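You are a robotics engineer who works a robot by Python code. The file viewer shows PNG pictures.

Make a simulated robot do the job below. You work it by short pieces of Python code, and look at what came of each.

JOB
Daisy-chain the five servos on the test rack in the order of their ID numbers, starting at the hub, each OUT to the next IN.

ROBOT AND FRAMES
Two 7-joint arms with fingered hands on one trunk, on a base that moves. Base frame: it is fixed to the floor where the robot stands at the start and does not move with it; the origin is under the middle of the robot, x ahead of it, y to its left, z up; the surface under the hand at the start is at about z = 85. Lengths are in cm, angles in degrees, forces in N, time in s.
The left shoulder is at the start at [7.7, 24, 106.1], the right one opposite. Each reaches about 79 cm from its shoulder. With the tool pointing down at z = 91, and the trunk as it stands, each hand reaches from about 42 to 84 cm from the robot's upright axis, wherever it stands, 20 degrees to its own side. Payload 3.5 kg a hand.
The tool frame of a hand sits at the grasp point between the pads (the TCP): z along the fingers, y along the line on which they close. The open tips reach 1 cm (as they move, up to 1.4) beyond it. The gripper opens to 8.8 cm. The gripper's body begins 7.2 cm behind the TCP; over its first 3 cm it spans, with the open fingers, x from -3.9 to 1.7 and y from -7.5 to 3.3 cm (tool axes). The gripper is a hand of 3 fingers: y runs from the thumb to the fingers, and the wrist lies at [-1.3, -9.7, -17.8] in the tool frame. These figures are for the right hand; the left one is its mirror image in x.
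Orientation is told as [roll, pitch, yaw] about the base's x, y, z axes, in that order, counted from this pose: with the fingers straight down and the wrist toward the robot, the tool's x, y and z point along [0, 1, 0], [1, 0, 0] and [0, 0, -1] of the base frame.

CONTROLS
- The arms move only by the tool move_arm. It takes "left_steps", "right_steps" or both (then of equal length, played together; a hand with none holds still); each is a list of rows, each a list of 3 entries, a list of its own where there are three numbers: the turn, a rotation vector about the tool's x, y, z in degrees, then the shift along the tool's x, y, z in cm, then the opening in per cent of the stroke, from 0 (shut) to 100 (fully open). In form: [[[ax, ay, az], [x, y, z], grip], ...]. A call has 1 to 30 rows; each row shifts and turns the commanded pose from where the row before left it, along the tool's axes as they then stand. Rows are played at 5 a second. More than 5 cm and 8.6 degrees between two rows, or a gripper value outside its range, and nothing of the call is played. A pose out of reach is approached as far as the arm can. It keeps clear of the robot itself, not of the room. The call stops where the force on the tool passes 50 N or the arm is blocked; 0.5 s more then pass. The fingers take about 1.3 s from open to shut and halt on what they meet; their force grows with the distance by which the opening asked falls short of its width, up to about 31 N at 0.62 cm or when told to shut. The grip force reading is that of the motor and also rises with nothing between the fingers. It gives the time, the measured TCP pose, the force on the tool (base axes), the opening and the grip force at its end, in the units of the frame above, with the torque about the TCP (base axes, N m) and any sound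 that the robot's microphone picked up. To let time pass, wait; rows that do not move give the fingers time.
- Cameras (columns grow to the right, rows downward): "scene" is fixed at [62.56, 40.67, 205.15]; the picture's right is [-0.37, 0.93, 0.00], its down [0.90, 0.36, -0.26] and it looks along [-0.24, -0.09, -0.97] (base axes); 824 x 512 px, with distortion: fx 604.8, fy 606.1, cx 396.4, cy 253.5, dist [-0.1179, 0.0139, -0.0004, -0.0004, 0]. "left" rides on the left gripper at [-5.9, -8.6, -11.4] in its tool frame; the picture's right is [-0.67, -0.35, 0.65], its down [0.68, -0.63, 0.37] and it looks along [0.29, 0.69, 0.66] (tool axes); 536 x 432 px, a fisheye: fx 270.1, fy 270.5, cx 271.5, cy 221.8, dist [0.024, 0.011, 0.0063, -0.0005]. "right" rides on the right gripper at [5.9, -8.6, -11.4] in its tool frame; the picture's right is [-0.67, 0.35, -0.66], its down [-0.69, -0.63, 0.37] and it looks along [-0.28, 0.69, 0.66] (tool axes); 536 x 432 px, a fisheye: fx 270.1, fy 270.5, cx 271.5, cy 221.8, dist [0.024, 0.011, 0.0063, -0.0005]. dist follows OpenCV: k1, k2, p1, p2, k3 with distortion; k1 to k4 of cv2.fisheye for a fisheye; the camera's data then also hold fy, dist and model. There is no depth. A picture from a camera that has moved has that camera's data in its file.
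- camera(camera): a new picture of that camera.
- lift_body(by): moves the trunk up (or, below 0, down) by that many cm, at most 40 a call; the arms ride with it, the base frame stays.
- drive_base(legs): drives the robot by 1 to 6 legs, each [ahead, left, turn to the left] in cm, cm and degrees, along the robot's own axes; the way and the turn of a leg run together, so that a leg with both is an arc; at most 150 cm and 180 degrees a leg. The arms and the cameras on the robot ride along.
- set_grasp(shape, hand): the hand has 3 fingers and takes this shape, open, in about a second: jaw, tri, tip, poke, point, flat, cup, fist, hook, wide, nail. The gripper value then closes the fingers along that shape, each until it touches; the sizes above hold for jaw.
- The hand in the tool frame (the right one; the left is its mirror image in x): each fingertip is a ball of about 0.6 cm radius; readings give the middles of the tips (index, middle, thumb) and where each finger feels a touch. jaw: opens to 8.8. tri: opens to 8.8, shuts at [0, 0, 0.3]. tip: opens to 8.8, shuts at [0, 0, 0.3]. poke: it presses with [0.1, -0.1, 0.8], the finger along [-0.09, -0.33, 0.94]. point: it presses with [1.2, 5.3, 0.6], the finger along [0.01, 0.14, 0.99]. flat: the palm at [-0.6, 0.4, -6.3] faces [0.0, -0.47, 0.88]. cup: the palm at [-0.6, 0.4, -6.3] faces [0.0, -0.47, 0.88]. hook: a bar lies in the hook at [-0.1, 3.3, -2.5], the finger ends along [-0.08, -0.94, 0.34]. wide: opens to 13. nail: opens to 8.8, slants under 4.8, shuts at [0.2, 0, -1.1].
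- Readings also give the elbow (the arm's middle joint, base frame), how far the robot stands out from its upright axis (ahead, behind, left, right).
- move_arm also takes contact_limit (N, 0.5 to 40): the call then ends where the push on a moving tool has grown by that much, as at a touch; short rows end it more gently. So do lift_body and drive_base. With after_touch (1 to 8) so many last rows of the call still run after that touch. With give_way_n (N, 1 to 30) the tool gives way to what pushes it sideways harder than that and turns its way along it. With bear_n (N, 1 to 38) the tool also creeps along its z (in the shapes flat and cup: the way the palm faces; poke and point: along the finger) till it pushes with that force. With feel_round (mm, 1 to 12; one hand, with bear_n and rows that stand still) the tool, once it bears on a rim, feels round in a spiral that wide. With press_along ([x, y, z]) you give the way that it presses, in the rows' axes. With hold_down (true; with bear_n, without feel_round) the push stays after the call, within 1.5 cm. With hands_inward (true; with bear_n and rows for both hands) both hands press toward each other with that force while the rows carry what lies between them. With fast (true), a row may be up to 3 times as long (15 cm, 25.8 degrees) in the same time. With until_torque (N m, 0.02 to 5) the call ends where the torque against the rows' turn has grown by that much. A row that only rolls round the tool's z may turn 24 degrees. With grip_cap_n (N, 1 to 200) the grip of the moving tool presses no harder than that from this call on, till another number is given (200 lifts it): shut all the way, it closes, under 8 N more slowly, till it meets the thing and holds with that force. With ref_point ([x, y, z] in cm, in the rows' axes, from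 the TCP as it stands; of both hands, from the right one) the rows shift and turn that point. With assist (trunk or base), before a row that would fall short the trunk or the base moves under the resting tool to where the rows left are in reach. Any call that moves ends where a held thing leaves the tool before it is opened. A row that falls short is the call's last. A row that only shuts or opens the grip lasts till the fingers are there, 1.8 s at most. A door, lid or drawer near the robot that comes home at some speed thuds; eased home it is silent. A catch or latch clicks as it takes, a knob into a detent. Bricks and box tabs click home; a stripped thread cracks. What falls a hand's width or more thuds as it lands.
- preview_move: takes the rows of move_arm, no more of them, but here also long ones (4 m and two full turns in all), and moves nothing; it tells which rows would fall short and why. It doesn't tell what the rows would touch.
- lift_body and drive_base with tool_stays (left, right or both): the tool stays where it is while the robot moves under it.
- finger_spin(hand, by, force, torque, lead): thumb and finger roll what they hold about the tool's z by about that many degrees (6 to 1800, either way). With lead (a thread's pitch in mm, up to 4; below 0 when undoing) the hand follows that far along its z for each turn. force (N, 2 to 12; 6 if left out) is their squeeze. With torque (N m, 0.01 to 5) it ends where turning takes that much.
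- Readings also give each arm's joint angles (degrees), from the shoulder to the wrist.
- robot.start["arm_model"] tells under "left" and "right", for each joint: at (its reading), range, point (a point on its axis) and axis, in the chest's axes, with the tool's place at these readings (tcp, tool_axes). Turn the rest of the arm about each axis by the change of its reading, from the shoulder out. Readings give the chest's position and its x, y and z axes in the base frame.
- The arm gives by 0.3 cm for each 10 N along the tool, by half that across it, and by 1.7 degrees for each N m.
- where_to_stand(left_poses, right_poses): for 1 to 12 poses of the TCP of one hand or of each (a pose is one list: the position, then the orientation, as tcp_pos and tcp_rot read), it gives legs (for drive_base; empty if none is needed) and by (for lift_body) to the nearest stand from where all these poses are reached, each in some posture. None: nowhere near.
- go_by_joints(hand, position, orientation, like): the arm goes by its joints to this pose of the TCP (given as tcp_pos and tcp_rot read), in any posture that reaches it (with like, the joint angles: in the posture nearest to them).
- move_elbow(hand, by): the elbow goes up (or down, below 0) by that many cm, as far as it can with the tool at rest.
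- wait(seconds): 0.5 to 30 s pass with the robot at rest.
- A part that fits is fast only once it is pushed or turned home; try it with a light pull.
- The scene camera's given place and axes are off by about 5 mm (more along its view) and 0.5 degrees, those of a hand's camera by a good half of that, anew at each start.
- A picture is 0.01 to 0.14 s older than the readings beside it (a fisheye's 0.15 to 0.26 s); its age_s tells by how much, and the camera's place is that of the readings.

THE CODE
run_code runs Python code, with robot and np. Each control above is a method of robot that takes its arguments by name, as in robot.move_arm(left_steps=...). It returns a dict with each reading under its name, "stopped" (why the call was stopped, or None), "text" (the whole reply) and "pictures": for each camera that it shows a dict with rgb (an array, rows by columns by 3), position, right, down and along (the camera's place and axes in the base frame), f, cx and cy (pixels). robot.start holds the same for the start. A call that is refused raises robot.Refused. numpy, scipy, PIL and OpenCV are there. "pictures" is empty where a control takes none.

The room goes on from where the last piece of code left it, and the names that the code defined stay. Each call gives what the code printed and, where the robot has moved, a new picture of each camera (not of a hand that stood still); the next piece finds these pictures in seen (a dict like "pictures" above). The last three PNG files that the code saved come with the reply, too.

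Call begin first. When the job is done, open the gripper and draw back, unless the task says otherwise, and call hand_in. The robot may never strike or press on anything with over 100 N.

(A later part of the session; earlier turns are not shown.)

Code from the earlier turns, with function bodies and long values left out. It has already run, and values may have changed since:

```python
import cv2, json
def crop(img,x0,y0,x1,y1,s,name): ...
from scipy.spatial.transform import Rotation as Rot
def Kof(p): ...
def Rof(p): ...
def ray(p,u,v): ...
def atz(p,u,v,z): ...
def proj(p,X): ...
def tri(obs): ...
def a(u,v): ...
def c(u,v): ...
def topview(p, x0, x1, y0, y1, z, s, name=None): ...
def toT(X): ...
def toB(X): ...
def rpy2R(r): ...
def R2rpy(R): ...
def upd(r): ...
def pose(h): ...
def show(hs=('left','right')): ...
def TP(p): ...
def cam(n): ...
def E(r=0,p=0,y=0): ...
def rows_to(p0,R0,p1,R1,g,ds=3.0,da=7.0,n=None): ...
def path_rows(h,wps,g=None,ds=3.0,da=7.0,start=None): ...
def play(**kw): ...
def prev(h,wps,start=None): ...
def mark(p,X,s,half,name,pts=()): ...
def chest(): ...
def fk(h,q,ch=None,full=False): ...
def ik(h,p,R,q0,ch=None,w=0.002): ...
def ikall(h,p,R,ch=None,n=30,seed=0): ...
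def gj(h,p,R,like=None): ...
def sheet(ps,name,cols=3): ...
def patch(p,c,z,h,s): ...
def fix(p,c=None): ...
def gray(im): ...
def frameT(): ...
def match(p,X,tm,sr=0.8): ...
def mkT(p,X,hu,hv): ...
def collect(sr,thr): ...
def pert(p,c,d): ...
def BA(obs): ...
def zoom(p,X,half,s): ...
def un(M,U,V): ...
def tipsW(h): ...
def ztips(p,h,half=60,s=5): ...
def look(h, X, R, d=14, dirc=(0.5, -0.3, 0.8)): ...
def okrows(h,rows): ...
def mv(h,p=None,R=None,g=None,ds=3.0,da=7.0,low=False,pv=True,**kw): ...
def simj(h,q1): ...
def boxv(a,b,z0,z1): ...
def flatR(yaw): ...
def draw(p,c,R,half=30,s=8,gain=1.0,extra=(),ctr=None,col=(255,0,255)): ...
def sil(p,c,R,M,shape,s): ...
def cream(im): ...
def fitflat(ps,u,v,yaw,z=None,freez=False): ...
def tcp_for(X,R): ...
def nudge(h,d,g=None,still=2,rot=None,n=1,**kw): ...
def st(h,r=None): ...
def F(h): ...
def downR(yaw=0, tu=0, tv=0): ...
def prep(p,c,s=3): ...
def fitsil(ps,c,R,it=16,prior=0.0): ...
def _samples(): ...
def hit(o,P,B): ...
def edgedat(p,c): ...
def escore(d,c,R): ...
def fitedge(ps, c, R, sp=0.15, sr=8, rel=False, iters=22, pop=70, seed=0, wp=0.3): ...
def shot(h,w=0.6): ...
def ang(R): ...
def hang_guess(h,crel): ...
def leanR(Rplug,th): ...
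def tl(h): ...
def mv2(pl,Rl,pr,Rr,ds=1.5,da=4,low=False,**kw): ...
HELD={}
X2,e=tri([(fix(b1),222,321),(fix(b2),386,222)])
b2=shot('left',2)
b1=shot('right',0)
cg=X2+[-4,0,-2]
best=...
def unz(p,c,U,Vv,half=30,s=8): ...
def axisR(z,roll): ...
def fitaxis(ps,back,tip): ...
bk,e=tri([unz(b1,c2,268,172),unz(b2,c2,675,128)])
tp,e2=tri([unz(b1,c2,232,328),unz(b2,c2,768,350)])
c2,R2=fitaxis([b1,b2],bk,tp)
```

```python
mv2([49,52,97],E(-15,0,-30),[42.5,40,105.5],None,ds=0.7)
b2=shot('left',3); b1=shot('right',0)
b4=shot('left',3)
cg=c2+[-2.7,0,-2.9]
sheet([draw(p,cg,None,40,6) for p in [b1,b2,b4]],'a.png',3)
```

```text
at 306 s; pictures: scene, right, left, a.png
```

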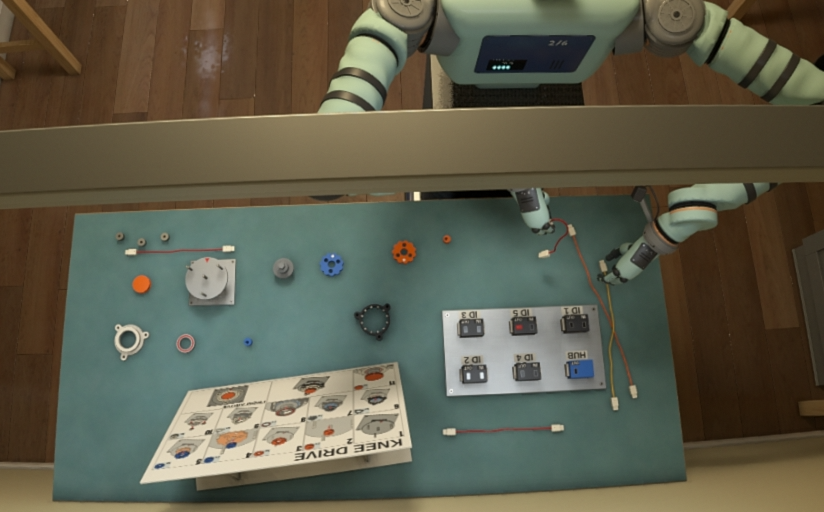

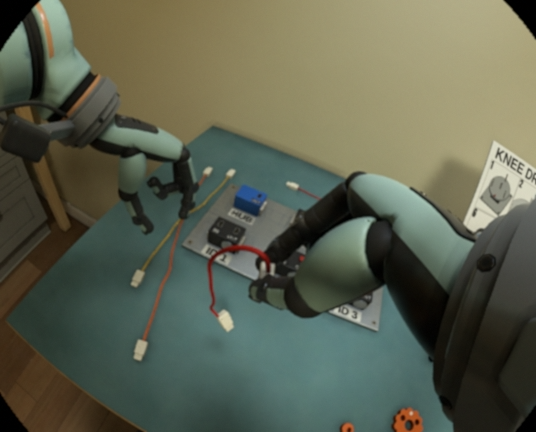

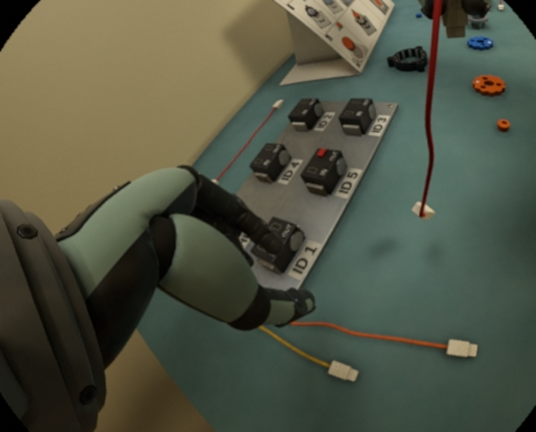

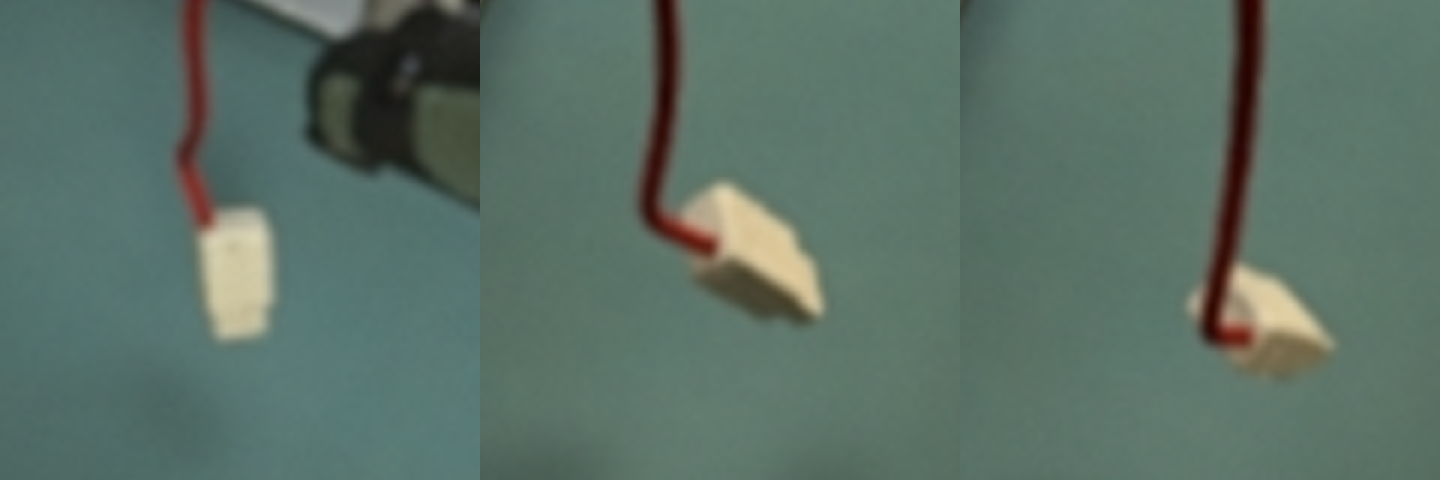

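```python
ser=[];ser2=[]
for i in range(6):
    ser.append(shot('left',3)); ser2.append(shot('right',0))
sheet([draw(p,cg,None,50,3) for p in ser+ser2],'a.png',6)
```

```text
at 329 s; pictures: scene, a.png
```

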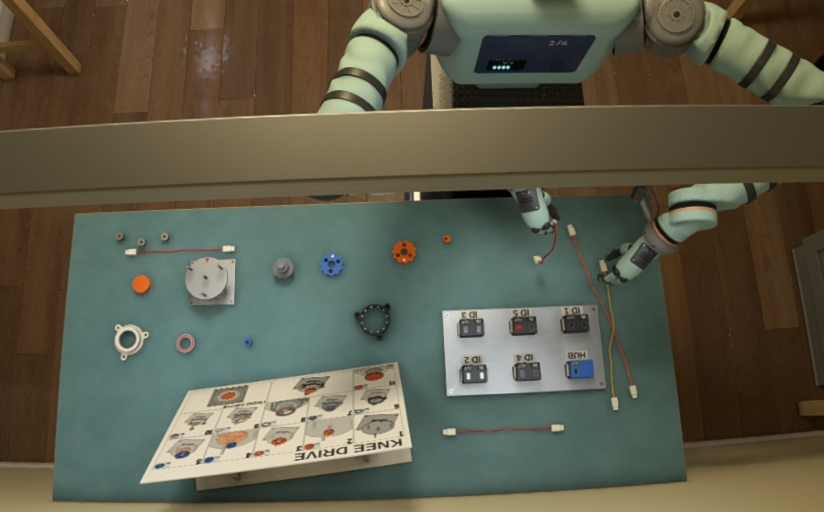

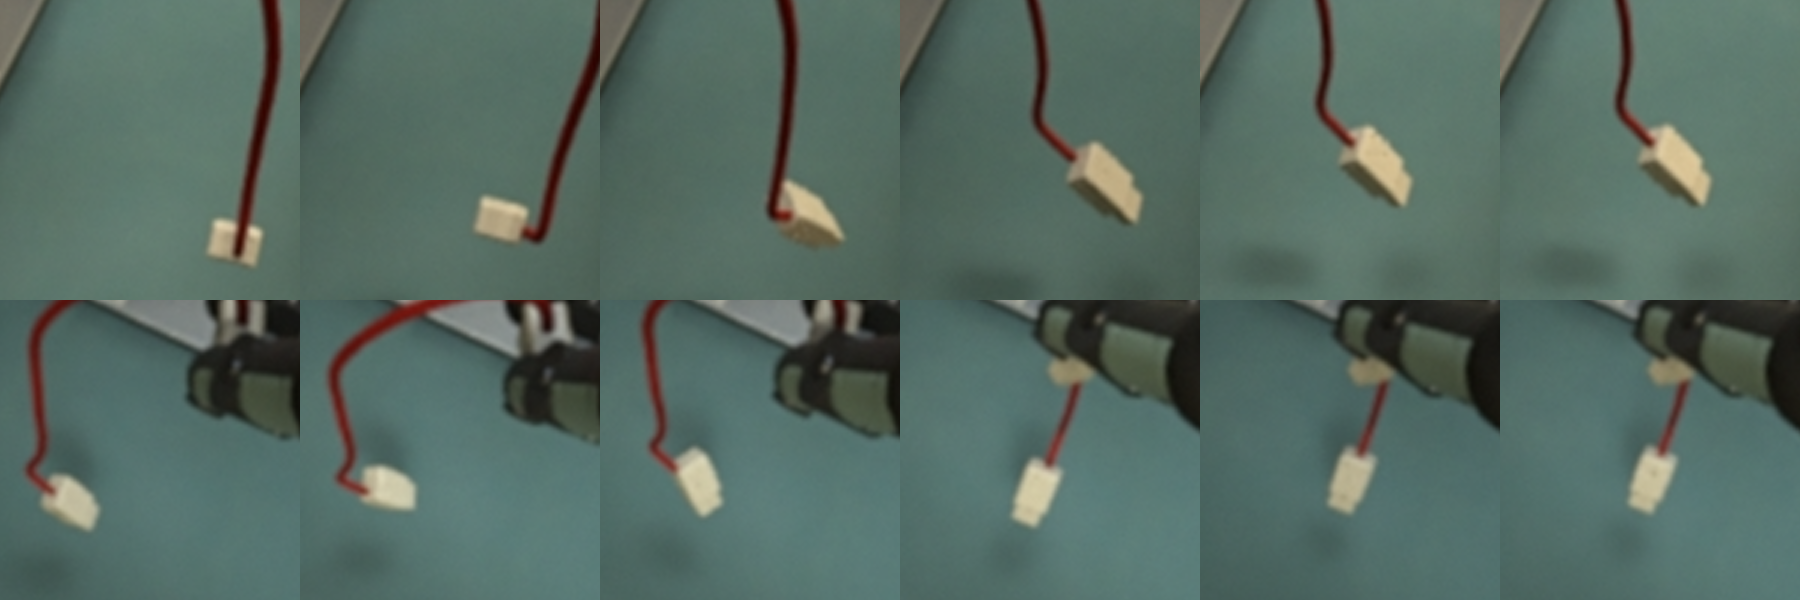

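```python
st('right')
mv('left',[50,52,101],E(-35,0,-20))
b2=shot('left',1); b1=shot('right',0)
t,Q=pose('right'); ch,Rh=t+Q@HELD['right'][0],Q@HELD['right'][1]
sheet([draw(p,ch,Rh,50,6,1.4) for p in [b1,b2]],'a.png',2)
```

```text
[ 42.52  39.97 105.53] [30.1  0.1  0.2] F [ 0.18 -0.08  1.6 ] open 0.24 g 20.0 tips [ 0.15  0.8   0.43  1.1  -0.73  0.1 ] []
at 331 s; pictures: scene, left, a.png
```

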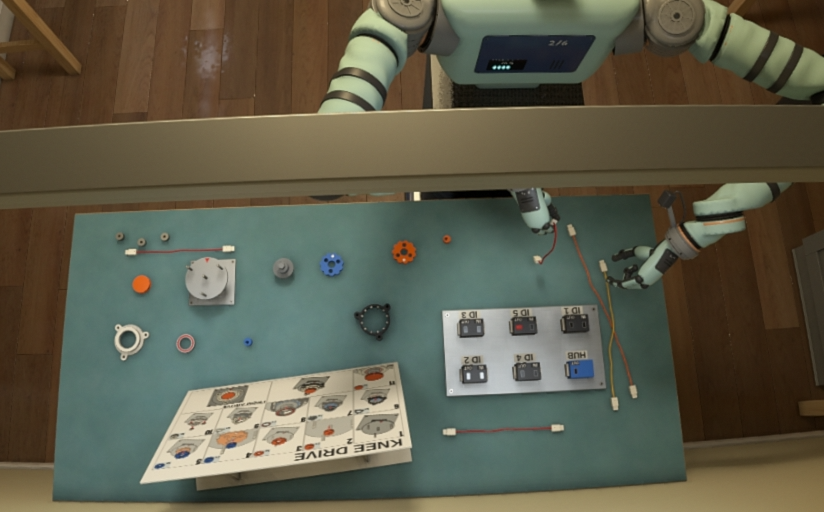

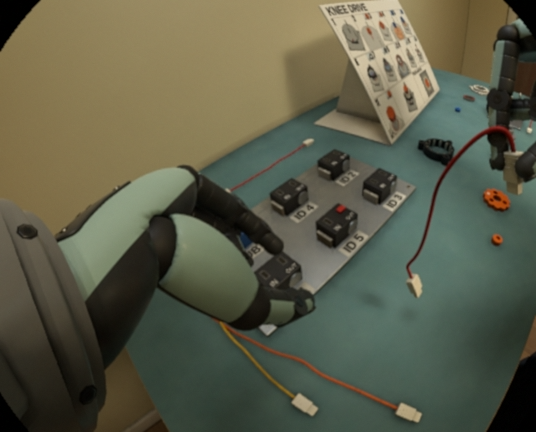

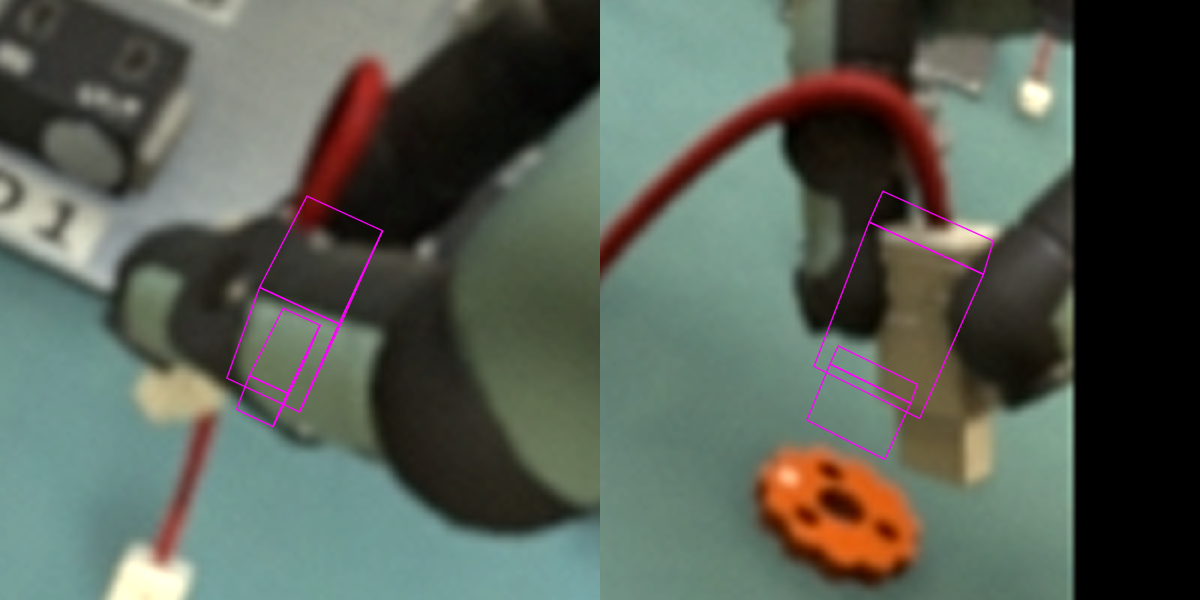

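```python
nudge('right',[0,0,0],g=0,still=4,grip_cap_n=8); st('right')
b2=shot('left',6); b1=shot('right',0); st('right')
X2,e=tri([(fix(b1),234,325),(fix(b2),415,285)]); print(X2,e)
sheet([draw(p,X2,None,30,8) for p in [b1,b2]],'a.png',2)
```

```text
[ 42.52  39.98 105.53] [30.1  0.1  0.2] F [-0.04 -0.07  0.16] open 0.17 g 8.8 tips [ 0.29  0.74  0.37 -0.05 -1.01  0.31] ['right_touch: [[0.24, 0.44, 0.39], -, [-0.04, -0.62, 0.34]]']
[ 42.52  39.98 105.53] [30.1  0.1  0.2] F [-1.23 -0.56 -1.1 ] open 0.13 g 7.4 tips [ 0.18  0.93  0.37 -0.05 -1.01  0.31] []
[44.93 40.9  90.32] [array([ 1.5, -1.4]), array([1., 2.])]
at 339 s; pictures: scene, a.png
```

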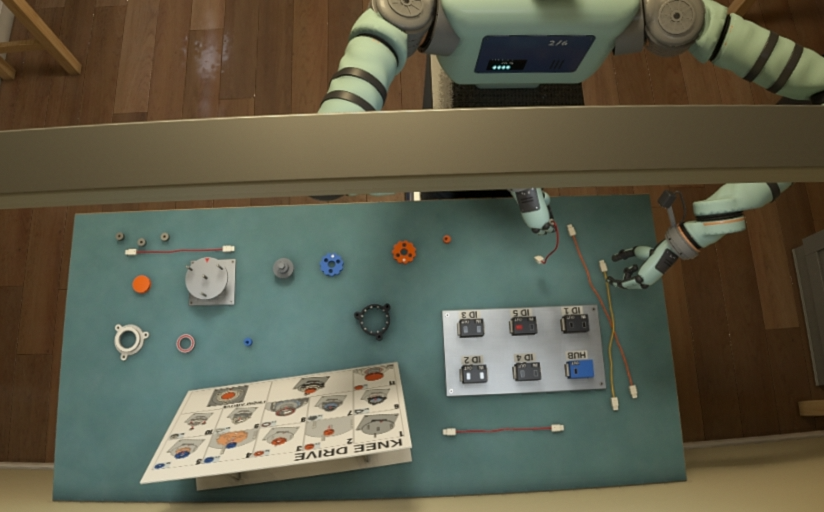

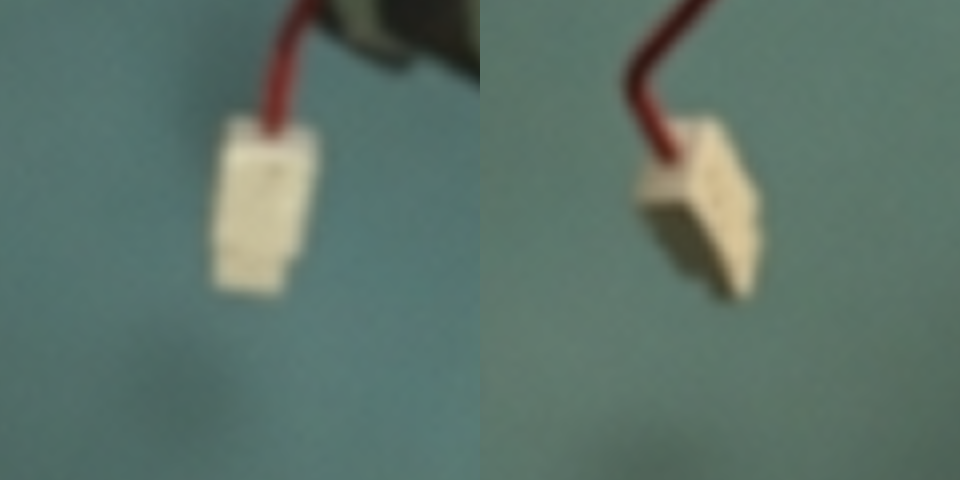

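```python
mv2([48,54,99],E(-35,0,0),[44,39,108],E(30,0,55),ds=0.5,da=2)
b2=shot('left',8); b1=shot('right',0); st('right')
b4=shot('left',3)
sheet([b1,b2,b4],'a.png',3)
```

```text
[ 44.01  38.98 107.99] [29.9  0.  54.9] F [-0.11  1.25 -0.5 ] open 0.13 g 7.7 tips [ 0.18  0.93  0.37 -0.05 -1.01  0.31] []
at 355 s; pictures: scene, right, left, a.png
```

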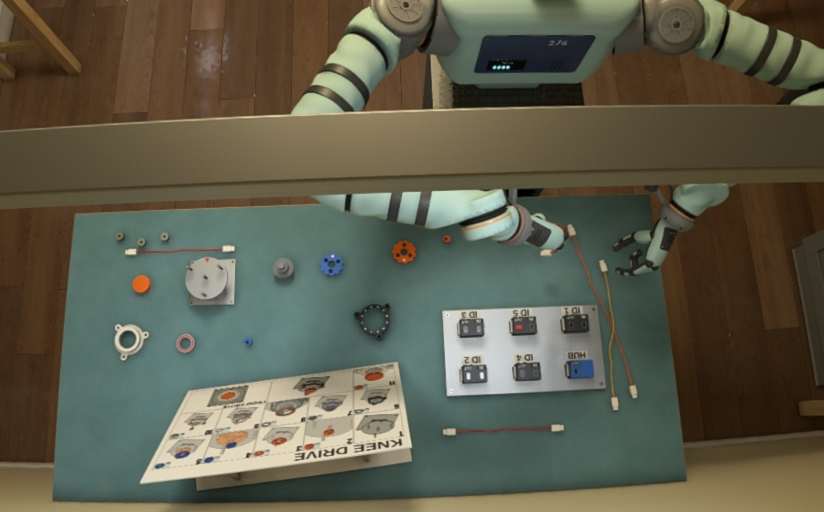

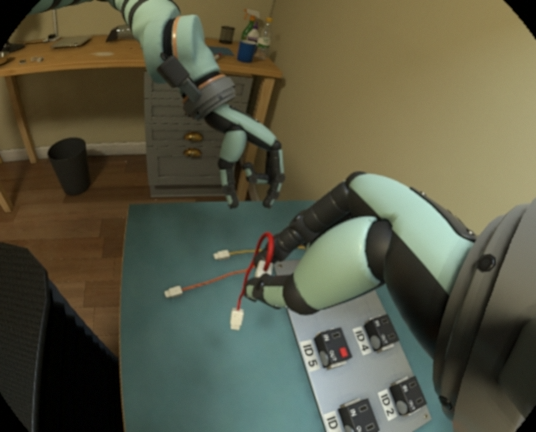

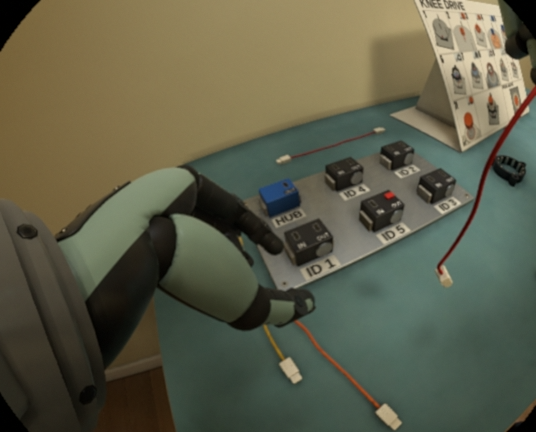

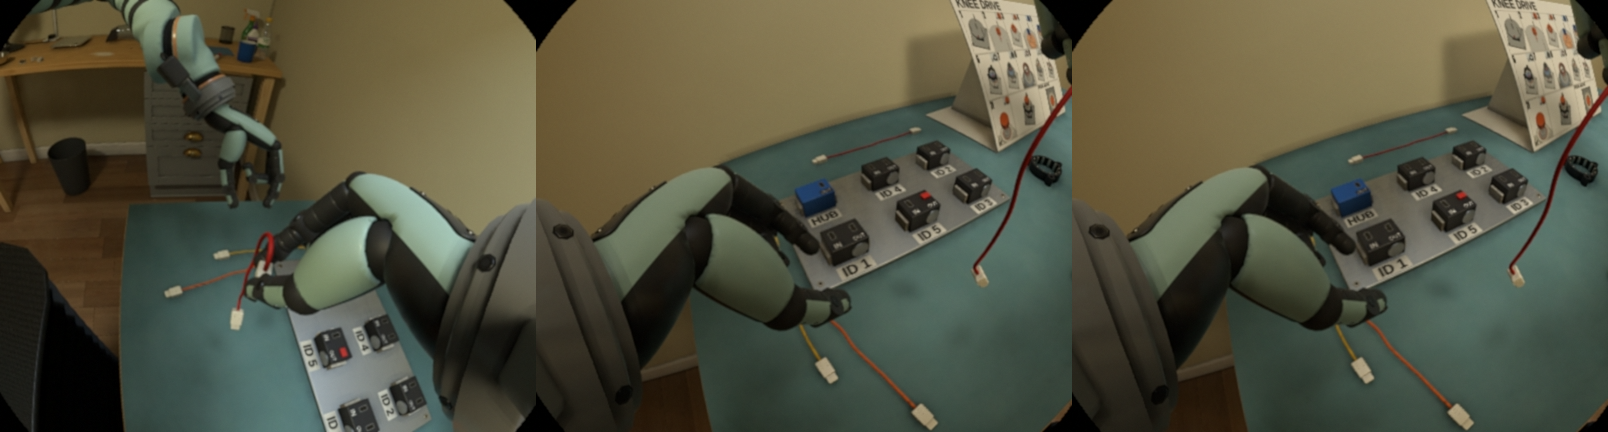

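```python
def fitany(ps,c,n=24,seed=1):
    res=[]
    for Q in Rot.random(n*2,random_state=seed).as_matrix():
        if Q[2,2]>0.2: continue
        res.append(fitsil(ps,c,Q,it=10))
    res.sort(key=lambda o:o[2]); print([round(o[2]) for o in res[:6]])
    return fitsil(ps,res[0][0],res[0][1])[:2]
X2,e=tri([(fix(b1),236,319),(fix(b2),445,276)]); print(X2,e)
mv('left',[50,48,95],E(-40,0,-25),ds=2); b5=shot('left')
ps=[b1,b4,b5]
c2,R2=fitany(ps,X2,14); print(c2,R2)
sheet([draw(p,c2,R2) for p in ps],'a.png',3)
```

```text
[44.7  41.8  93.38] [array([-0.6,  0.2]), array([-0.5, -0.7])]
[4131, 4174, 4214, 4238, 4712, 4718]
[44.74 42.02 93.61] [[-0.25 -0.96 -0.16]
 [-0.77  0.29 -0.56]
 [ 0.58 -0.01 -0.81]]
at 357 s; pictures: scene, left, a.png
```

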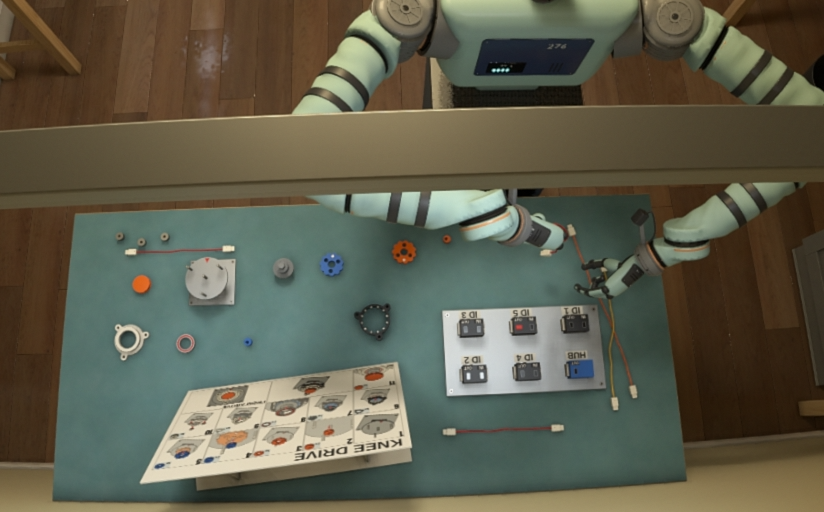

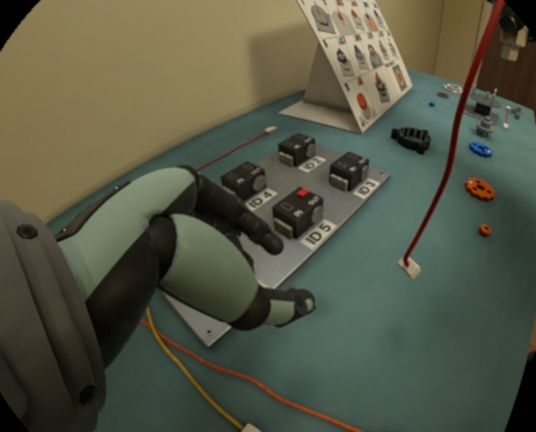

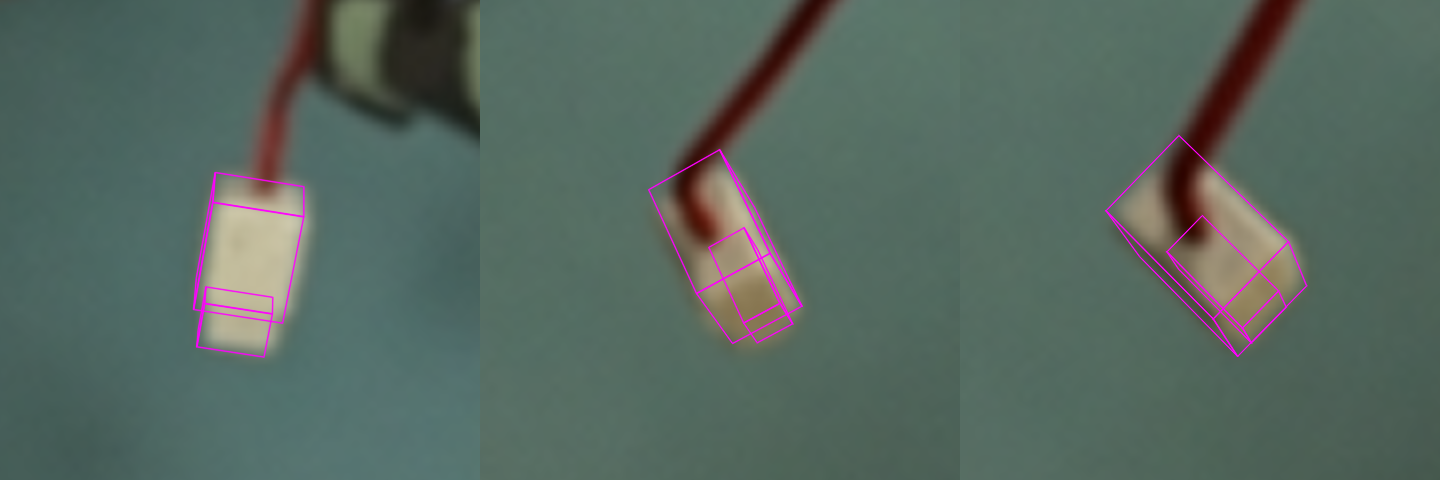

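```python
def canon(R,ydir):
    return R if R[:,1]@np.array(ydir,float)>0 else R@np.diag([-1,-1,1.])
R2=canon(R2,[1,0,0]); Rg=leanR(R2,-30); print(R2rpy(Rg))
G=c2-0.15*R2[:,2]
mv('left',tcp_for(G,Rg)-3*Rg[:,2],Rg,g=30,ds=1.5)
b2=shot('left'); b1=shot('right',0)
c2,R2,e=fitsil([b1,b2,b5,b4],c2,R2); print(c2,ang(R2))
Rg=leanR(R2,-30); G=c2-0.15*R2[:,2]
mv('left',tcp_for(G,Rg),Rg,ds=0.7)
nudge('left',[0,0,0],g=20,still=1); st('left'); print(tcp_for(G,Rg))
b2=shot('left'); b1=shot('right',0)
sheet([draw(p,c2,R2,gain=1.4,extra=tl('left')) for p in [b1,b2]],'a.png',2)
```

```text
[-65.67  -0.83 -16.96]
[44.73 41.99 93.58] [-34.62  -1.85 -16.96]
[44.74 42.2  93.78] [-64.5  -1.8 -16.7] F [ 0.09 -0.03 -0.04] open 1.42 g 2.8 tips [-0.08  1.1   0.31  0.01 -1.02  0.15] ['left_touch: [[-0.11, 0.71, 0.18], -, [0.01, -0.48, 0.17]]', 'right_touch: [[0.08, 0.46, 0.48], -, [-0.13, -0.6, 0.34]]']
[44.82 42.34 93.84]
at 363 s; pictures: scene, left, a.png
```

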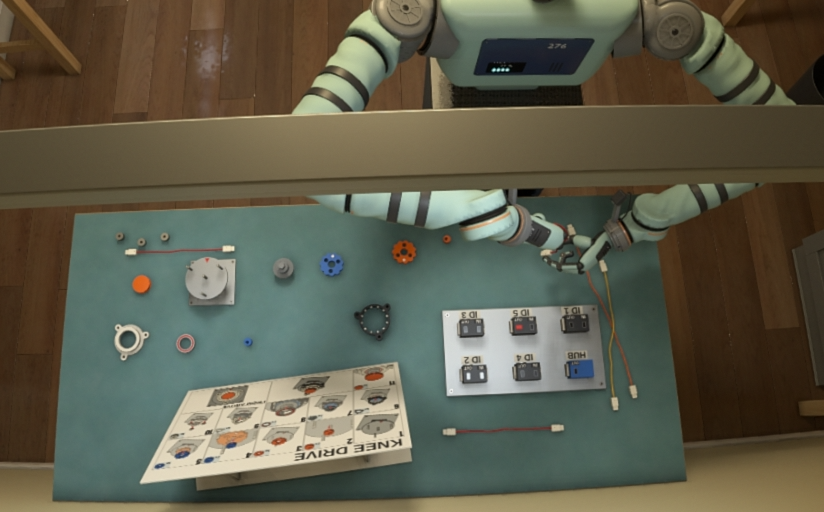

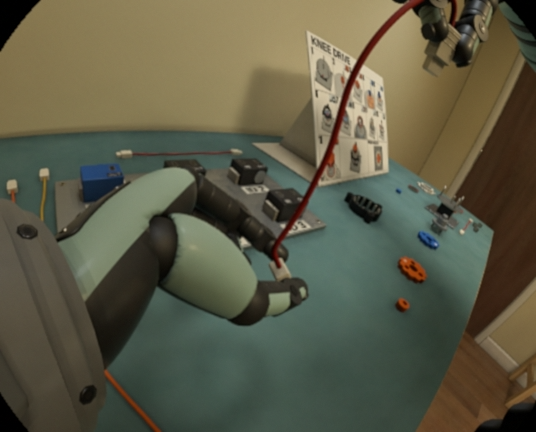

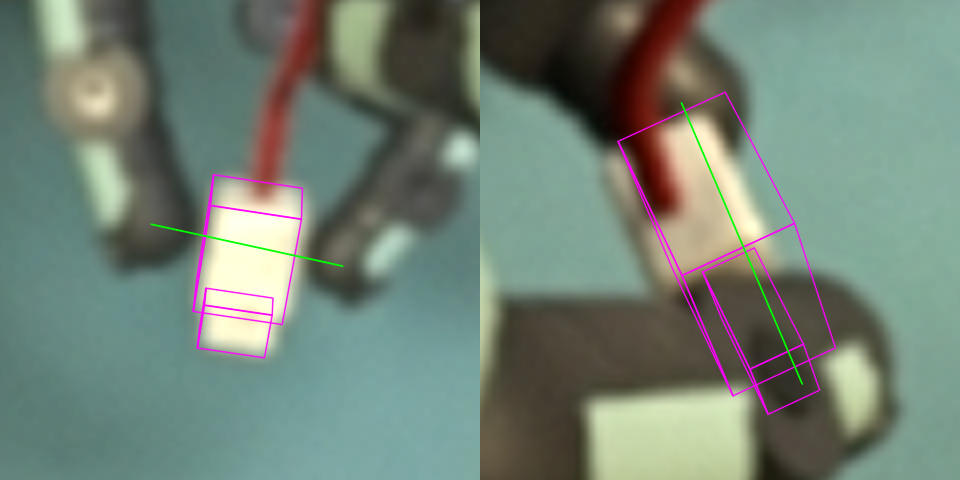

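```python
nudge('left',[0,0,0],g=27,still=2)
nudge('left',0.2*R2[:,0],still=2)
b2=shot('left',1); b1=shot('right',0)
im=[draw(p,c2,R2,gain=1.4,extra=tl('left')) for p in [b1,b2]]
nudge('left',[0,0,0],g=0,still=4,grip_cap_n=8); st('left')
b2=shot('left'); b1=shot('right',0)
sheet(im+[draw(p,c2,R2,gain=1.4,extra=tl('left')) for p in [b1,b2]],'a.png',2)
t,Q=pose('left'); HELD['left']=(Q.T@(c2-t),Q.T@R2); print(HELD['left'])
```

```text
[44.96 42.46 93.66] [-64.5  -1.8 -16.7] F [-0.   -0.23  0.01] open 0.79 g 8.3 tips [-0.19  0.77  0.32  0.06 -1.09  0.24] ['left_touch: [[-0.05, 0.43, 0.29], -, [-0.02, -0.67, 0.2]]', 'right_touch: [[0.04, 0.53, 0.42], -, [-0.03, -0.67, 0.3]]']
(array([-0.15, -0.09,  0.51]), array([[ 0.87, -0.  ,  0.5 ],
       [ 0.  ,  1.  , -0.  ],
       [-0.5 ,  0.  ,  0.87]]))
at 368 s; pictures: scene, left, a.png
```

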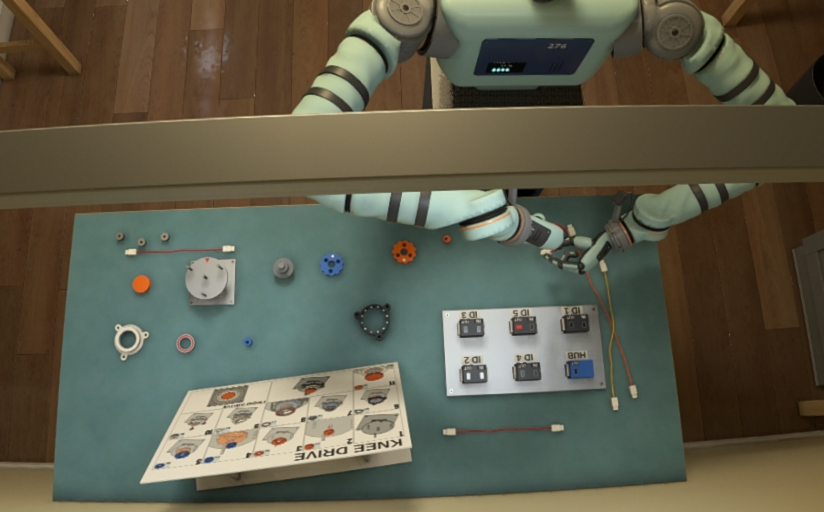

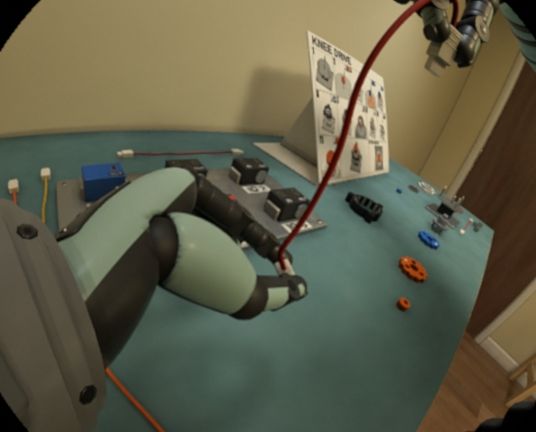

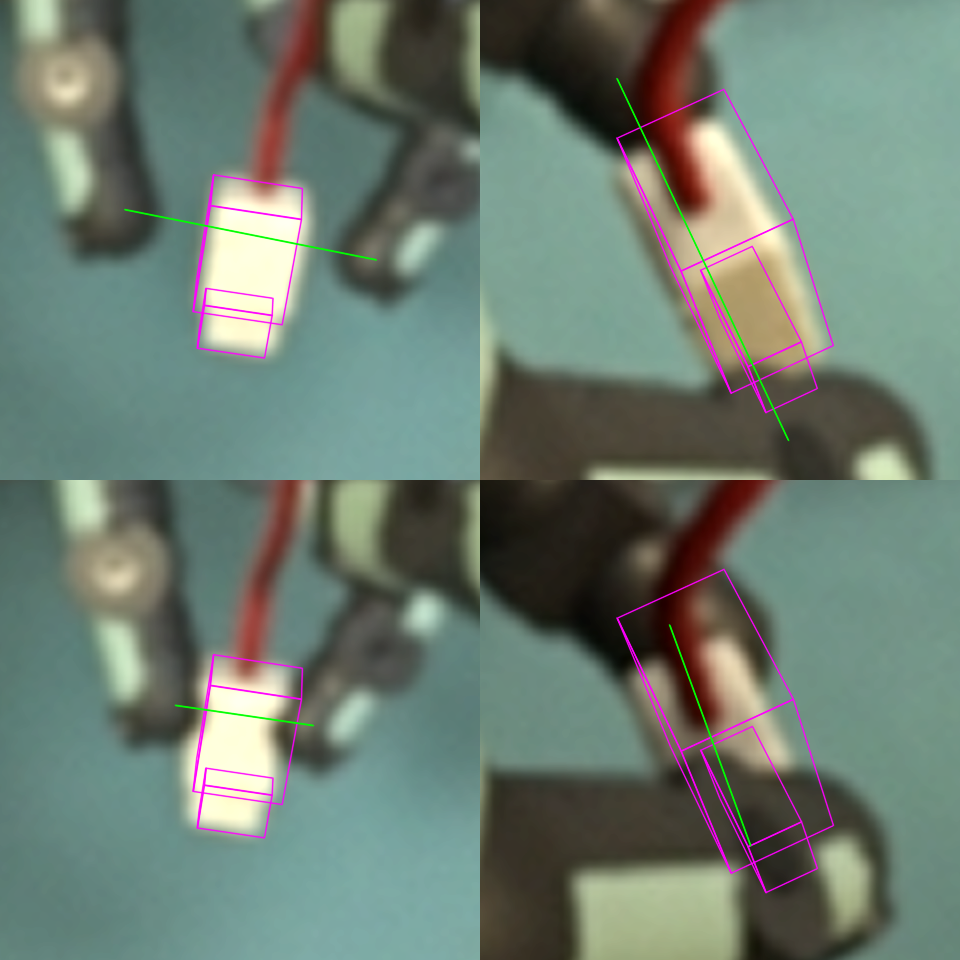

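```python
mv2([45,46,94],E(-40,0,0),[45,37,100],E(30,0,20))
W=[]
def both():
    l=shot('left'); r=shot('right',0); W.append((l,r))
mv2([45,46,90],E(-30,0,0),[46,37,95],E(30,0,0)); both()
mv2([42,47,90],E(-30,0,-25),[45,37,90],E(30,0,0)); both()
mv2([45,46,90],E(-30,0,0),[42,37,90],E(30,0,25)); both()
mv2([46,46,95],E(-30,0,0),[45,37,90],E(30,0,0)); both()
st('left'); st('right')
def heldW(p,h,H=None):
    t,Q=p['tools'][h]; H=HELD[h] if H is None else H; return t+Q@H[0],Q@H[1]
sheet([draw(l,*heldW(l,'right'),gain=1.3,s=7) for l,r in W]+[draw(r,*heldW(r,'left'),gain=1.3,s=7) for l,r in W],'a.png',4)
```

```text
[45.97 46.06 95.04] [-30.1   0.2   0.3] F [ 0.09 -0.04  0.1 ] open 0.64 g 7.9 tips [-0.08  0.87  0.35 -0.08 -1.08  0.17] []
[44.98 36.91 89.85] [30.   0.   0.1] F [-0.23  0.21 -0.4 ] open 0.13 g 7.9 tips [ 0.21  0.84  0.39 -0.05 -1.01  0.31] []
at 381 s; pictures: scene, right, left, a.png
```

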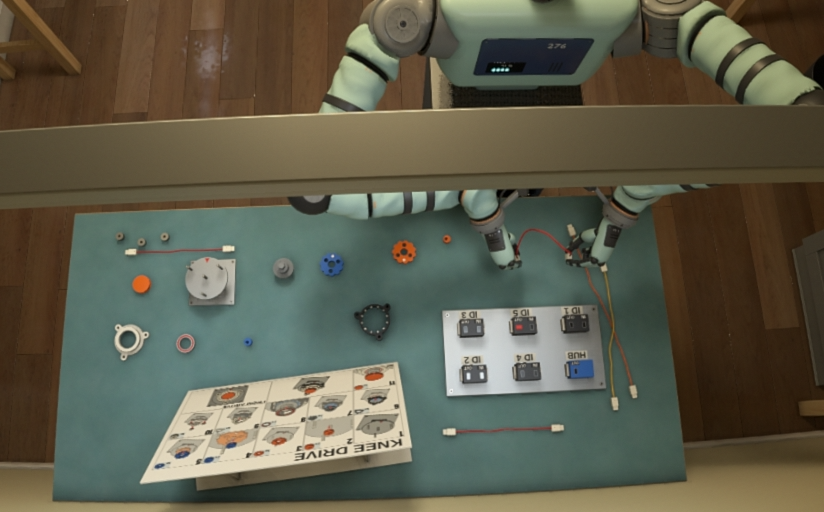

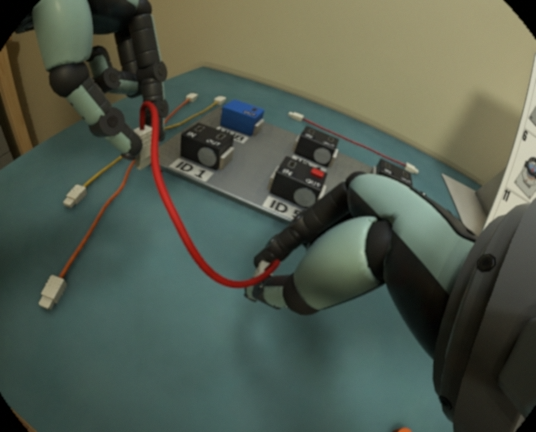

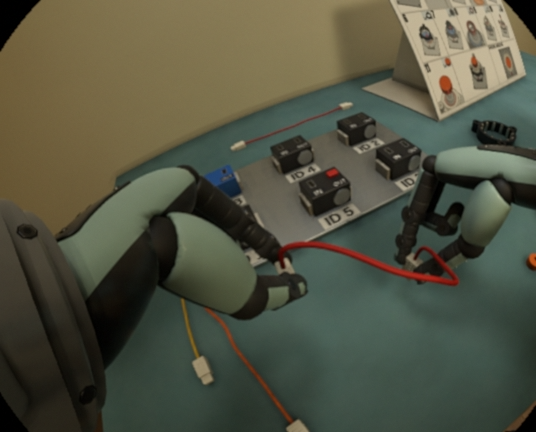

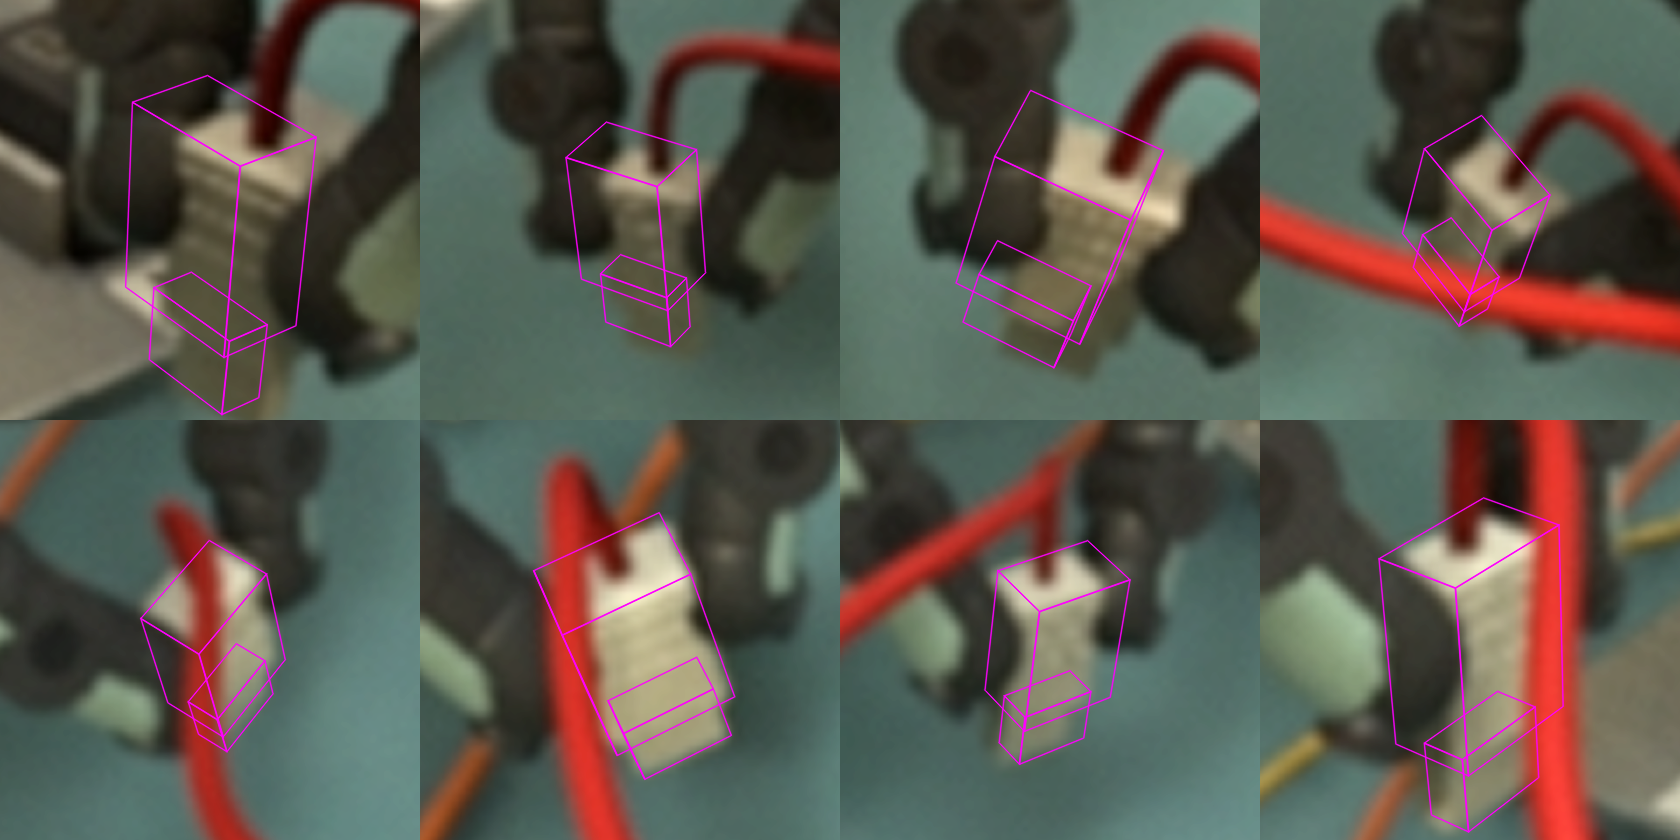

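```python
def classes(im,hand):
    f=cv2.GaussianBlur(im.astype(np.float32),(0,0),1.5)+2; r,g,b=f[...,0],f[...,1],f[...,2]
    rg=r/g; gb=g/b; L=(r+g)/2
    lo,hi=(0.80,0.99) if hand=='left' else (0.76,0.96)
    m=np.clip((rg-lo)/(hi-lo),0,1)
    red=cv2.dilate((rg>1.25).astype(np.uint8)|((gb>1.9)&(L>40)).astype(np.uint8),np.ones((7,7),np.uint8))>0
    dark=cv2.dilate(((L<46)&(rg>lo+.03)).astype(np.uint8),np.ones((7,7),np.uint8))>0
    grey=cv2.dilate(cv2.erode(((rg>lo+.1)&(gb<(1.13 if hand=='left' else 1.02))).astype(np.uint8),np.ones((5,5),np.uint8)),np.ones((9,9),np.uint8))>0
    w=(~red&~dark&~grey&(im.sum(2)>0)).astype(np.float32)
    return m,cv2.GaussianBlur(w,(0,0),1)
def fitheld(ps,h,H=None,it=18,dbg=False):
    H=HELD[h] if H is None else H; dat=[]
    for p in ps:
        q,M,im,s=prep(p,heldW(p,h,H)[0]); m,w=classes(im,p['hand'])
        s0=sil(q,*heldW(p,h,H),M,m.shape,s); k=int(0.6/np.linalg.norm(q['position']-heldW(p,h,H)[0])*q['f']*s)*2+1
        w=w*cv2.dilate((s0>.5).astype(np.uint8),cv2.getStructuringElement(cv2.MORPH_ELLIPSE,(k,k)))
        dat.append((p,q,M,m,w,s))
    n=len(ps)
    def mk(x): return H[0]+x[:3],Rot.from_rotvec(x[3:6]).as_matrix()@H[1]
    def one(x,i):
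        p,q,M,m,w,s=dat[i]; M2=M.copy(); M2[:,2]+=x[6+2*i:8+2*i]*20*s
        return ((sil(q,*heldW(p,h,mk(x)),M2,m.shape,s)-m)*w).ravel()
    x=np.zeros(6+2*n); pr=np.r_[[1/.3]*3,[1/.15]*3,[1/.05]*(2*n)]*3.0
    for k in range(it):
        st_=0.1 if k<it//2 else 0.035; A=np.diag(pr**2); b=pr**2*x
        for i in range(n):
            idx=[0,1,2,3,4,5,6+2*i,7+2*i]; r=one(x,i); E_=np.eye(len(x))[idx]
            J=np.stack([(one(x+st_*e,i)-one(x-st_*e,i))/2/st_ for e in E_],1)
            A[np.ix_(idx,idx)]+=J.T@J; b[idx]+=J.T@r
        x=x-np.linalg.solve(A,b)
    print('view shifts px',(x[6:]*20).round(1))
    if dbg: sheet([cv2.resize((np.dstack([m*w,w,w*0+.3])*255).astype(np.uint8),(300,300)) for p,q,M,m,w,s in dat],'dbg.png',4)
    return mk(x)
def hrep(h):
    c,R=HELD[h]; print(h,'c',c,'nose',R[:,2],'wide',R[:,1],'tip',c+1.57*R[:,2],'tool rpy for plug down',R2rpy(downR(0)@R.T))
for k in range(2):
    HELD['right']=fitheld([l for l,r in W],'right',dbg=True); HELD['left']=fitheld([r for l,r in W],'left')
hrep('left'); hrep('right')
sheet([draw(l,*heldW(l,'right'),gain=1.3,s=7) for l,r in W]+[draw(r,*heldW(r,'left'),gain=1.3,s=7) for l,r in W],'a.png',4)
sheet([draw(W[0][0],*heldW(W[0][0],'left'),gain=1.3),draw(W[0][1],*heldW(W[0][1],'right'),gain=1.3)],'b.png',2)
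```

```text
view shifts px [-0.6  0.2  0.3  0.9 -0.2 -0.3  0.6 -0.7]
view shifts px [ 1.  -0.3  1.2  0.3  0.1 -0.3 -1.9  0.2]
view shifts px [-0.6  0.2  0.3  0.9 -0.3 -0.4  0.5 -0.6]
view shifts px [ 1.1 -0.1  1.1  0.4  0.2 -0.3 -1.8  0.1]
left c [ 0.22 -0.03  0.49] nose [ 0.39 -0.1   0.91] wide [-0.04  0.99  0.12] tip [ 0.83 -0.18  1.93] tool rpy for plug down [-23.21  -5.6    4.79]
right c [-0.03 -0.13  0.33] nose [-0.48 -0.03  0.88] wide [0.26 0.95 0.18] tip [-0.79 -0.18  1.71] tool rpy for plug down [ 28.88  -1.68 -18.25]
at 381 s; pictures: dbg.png, a.png, b.png
```

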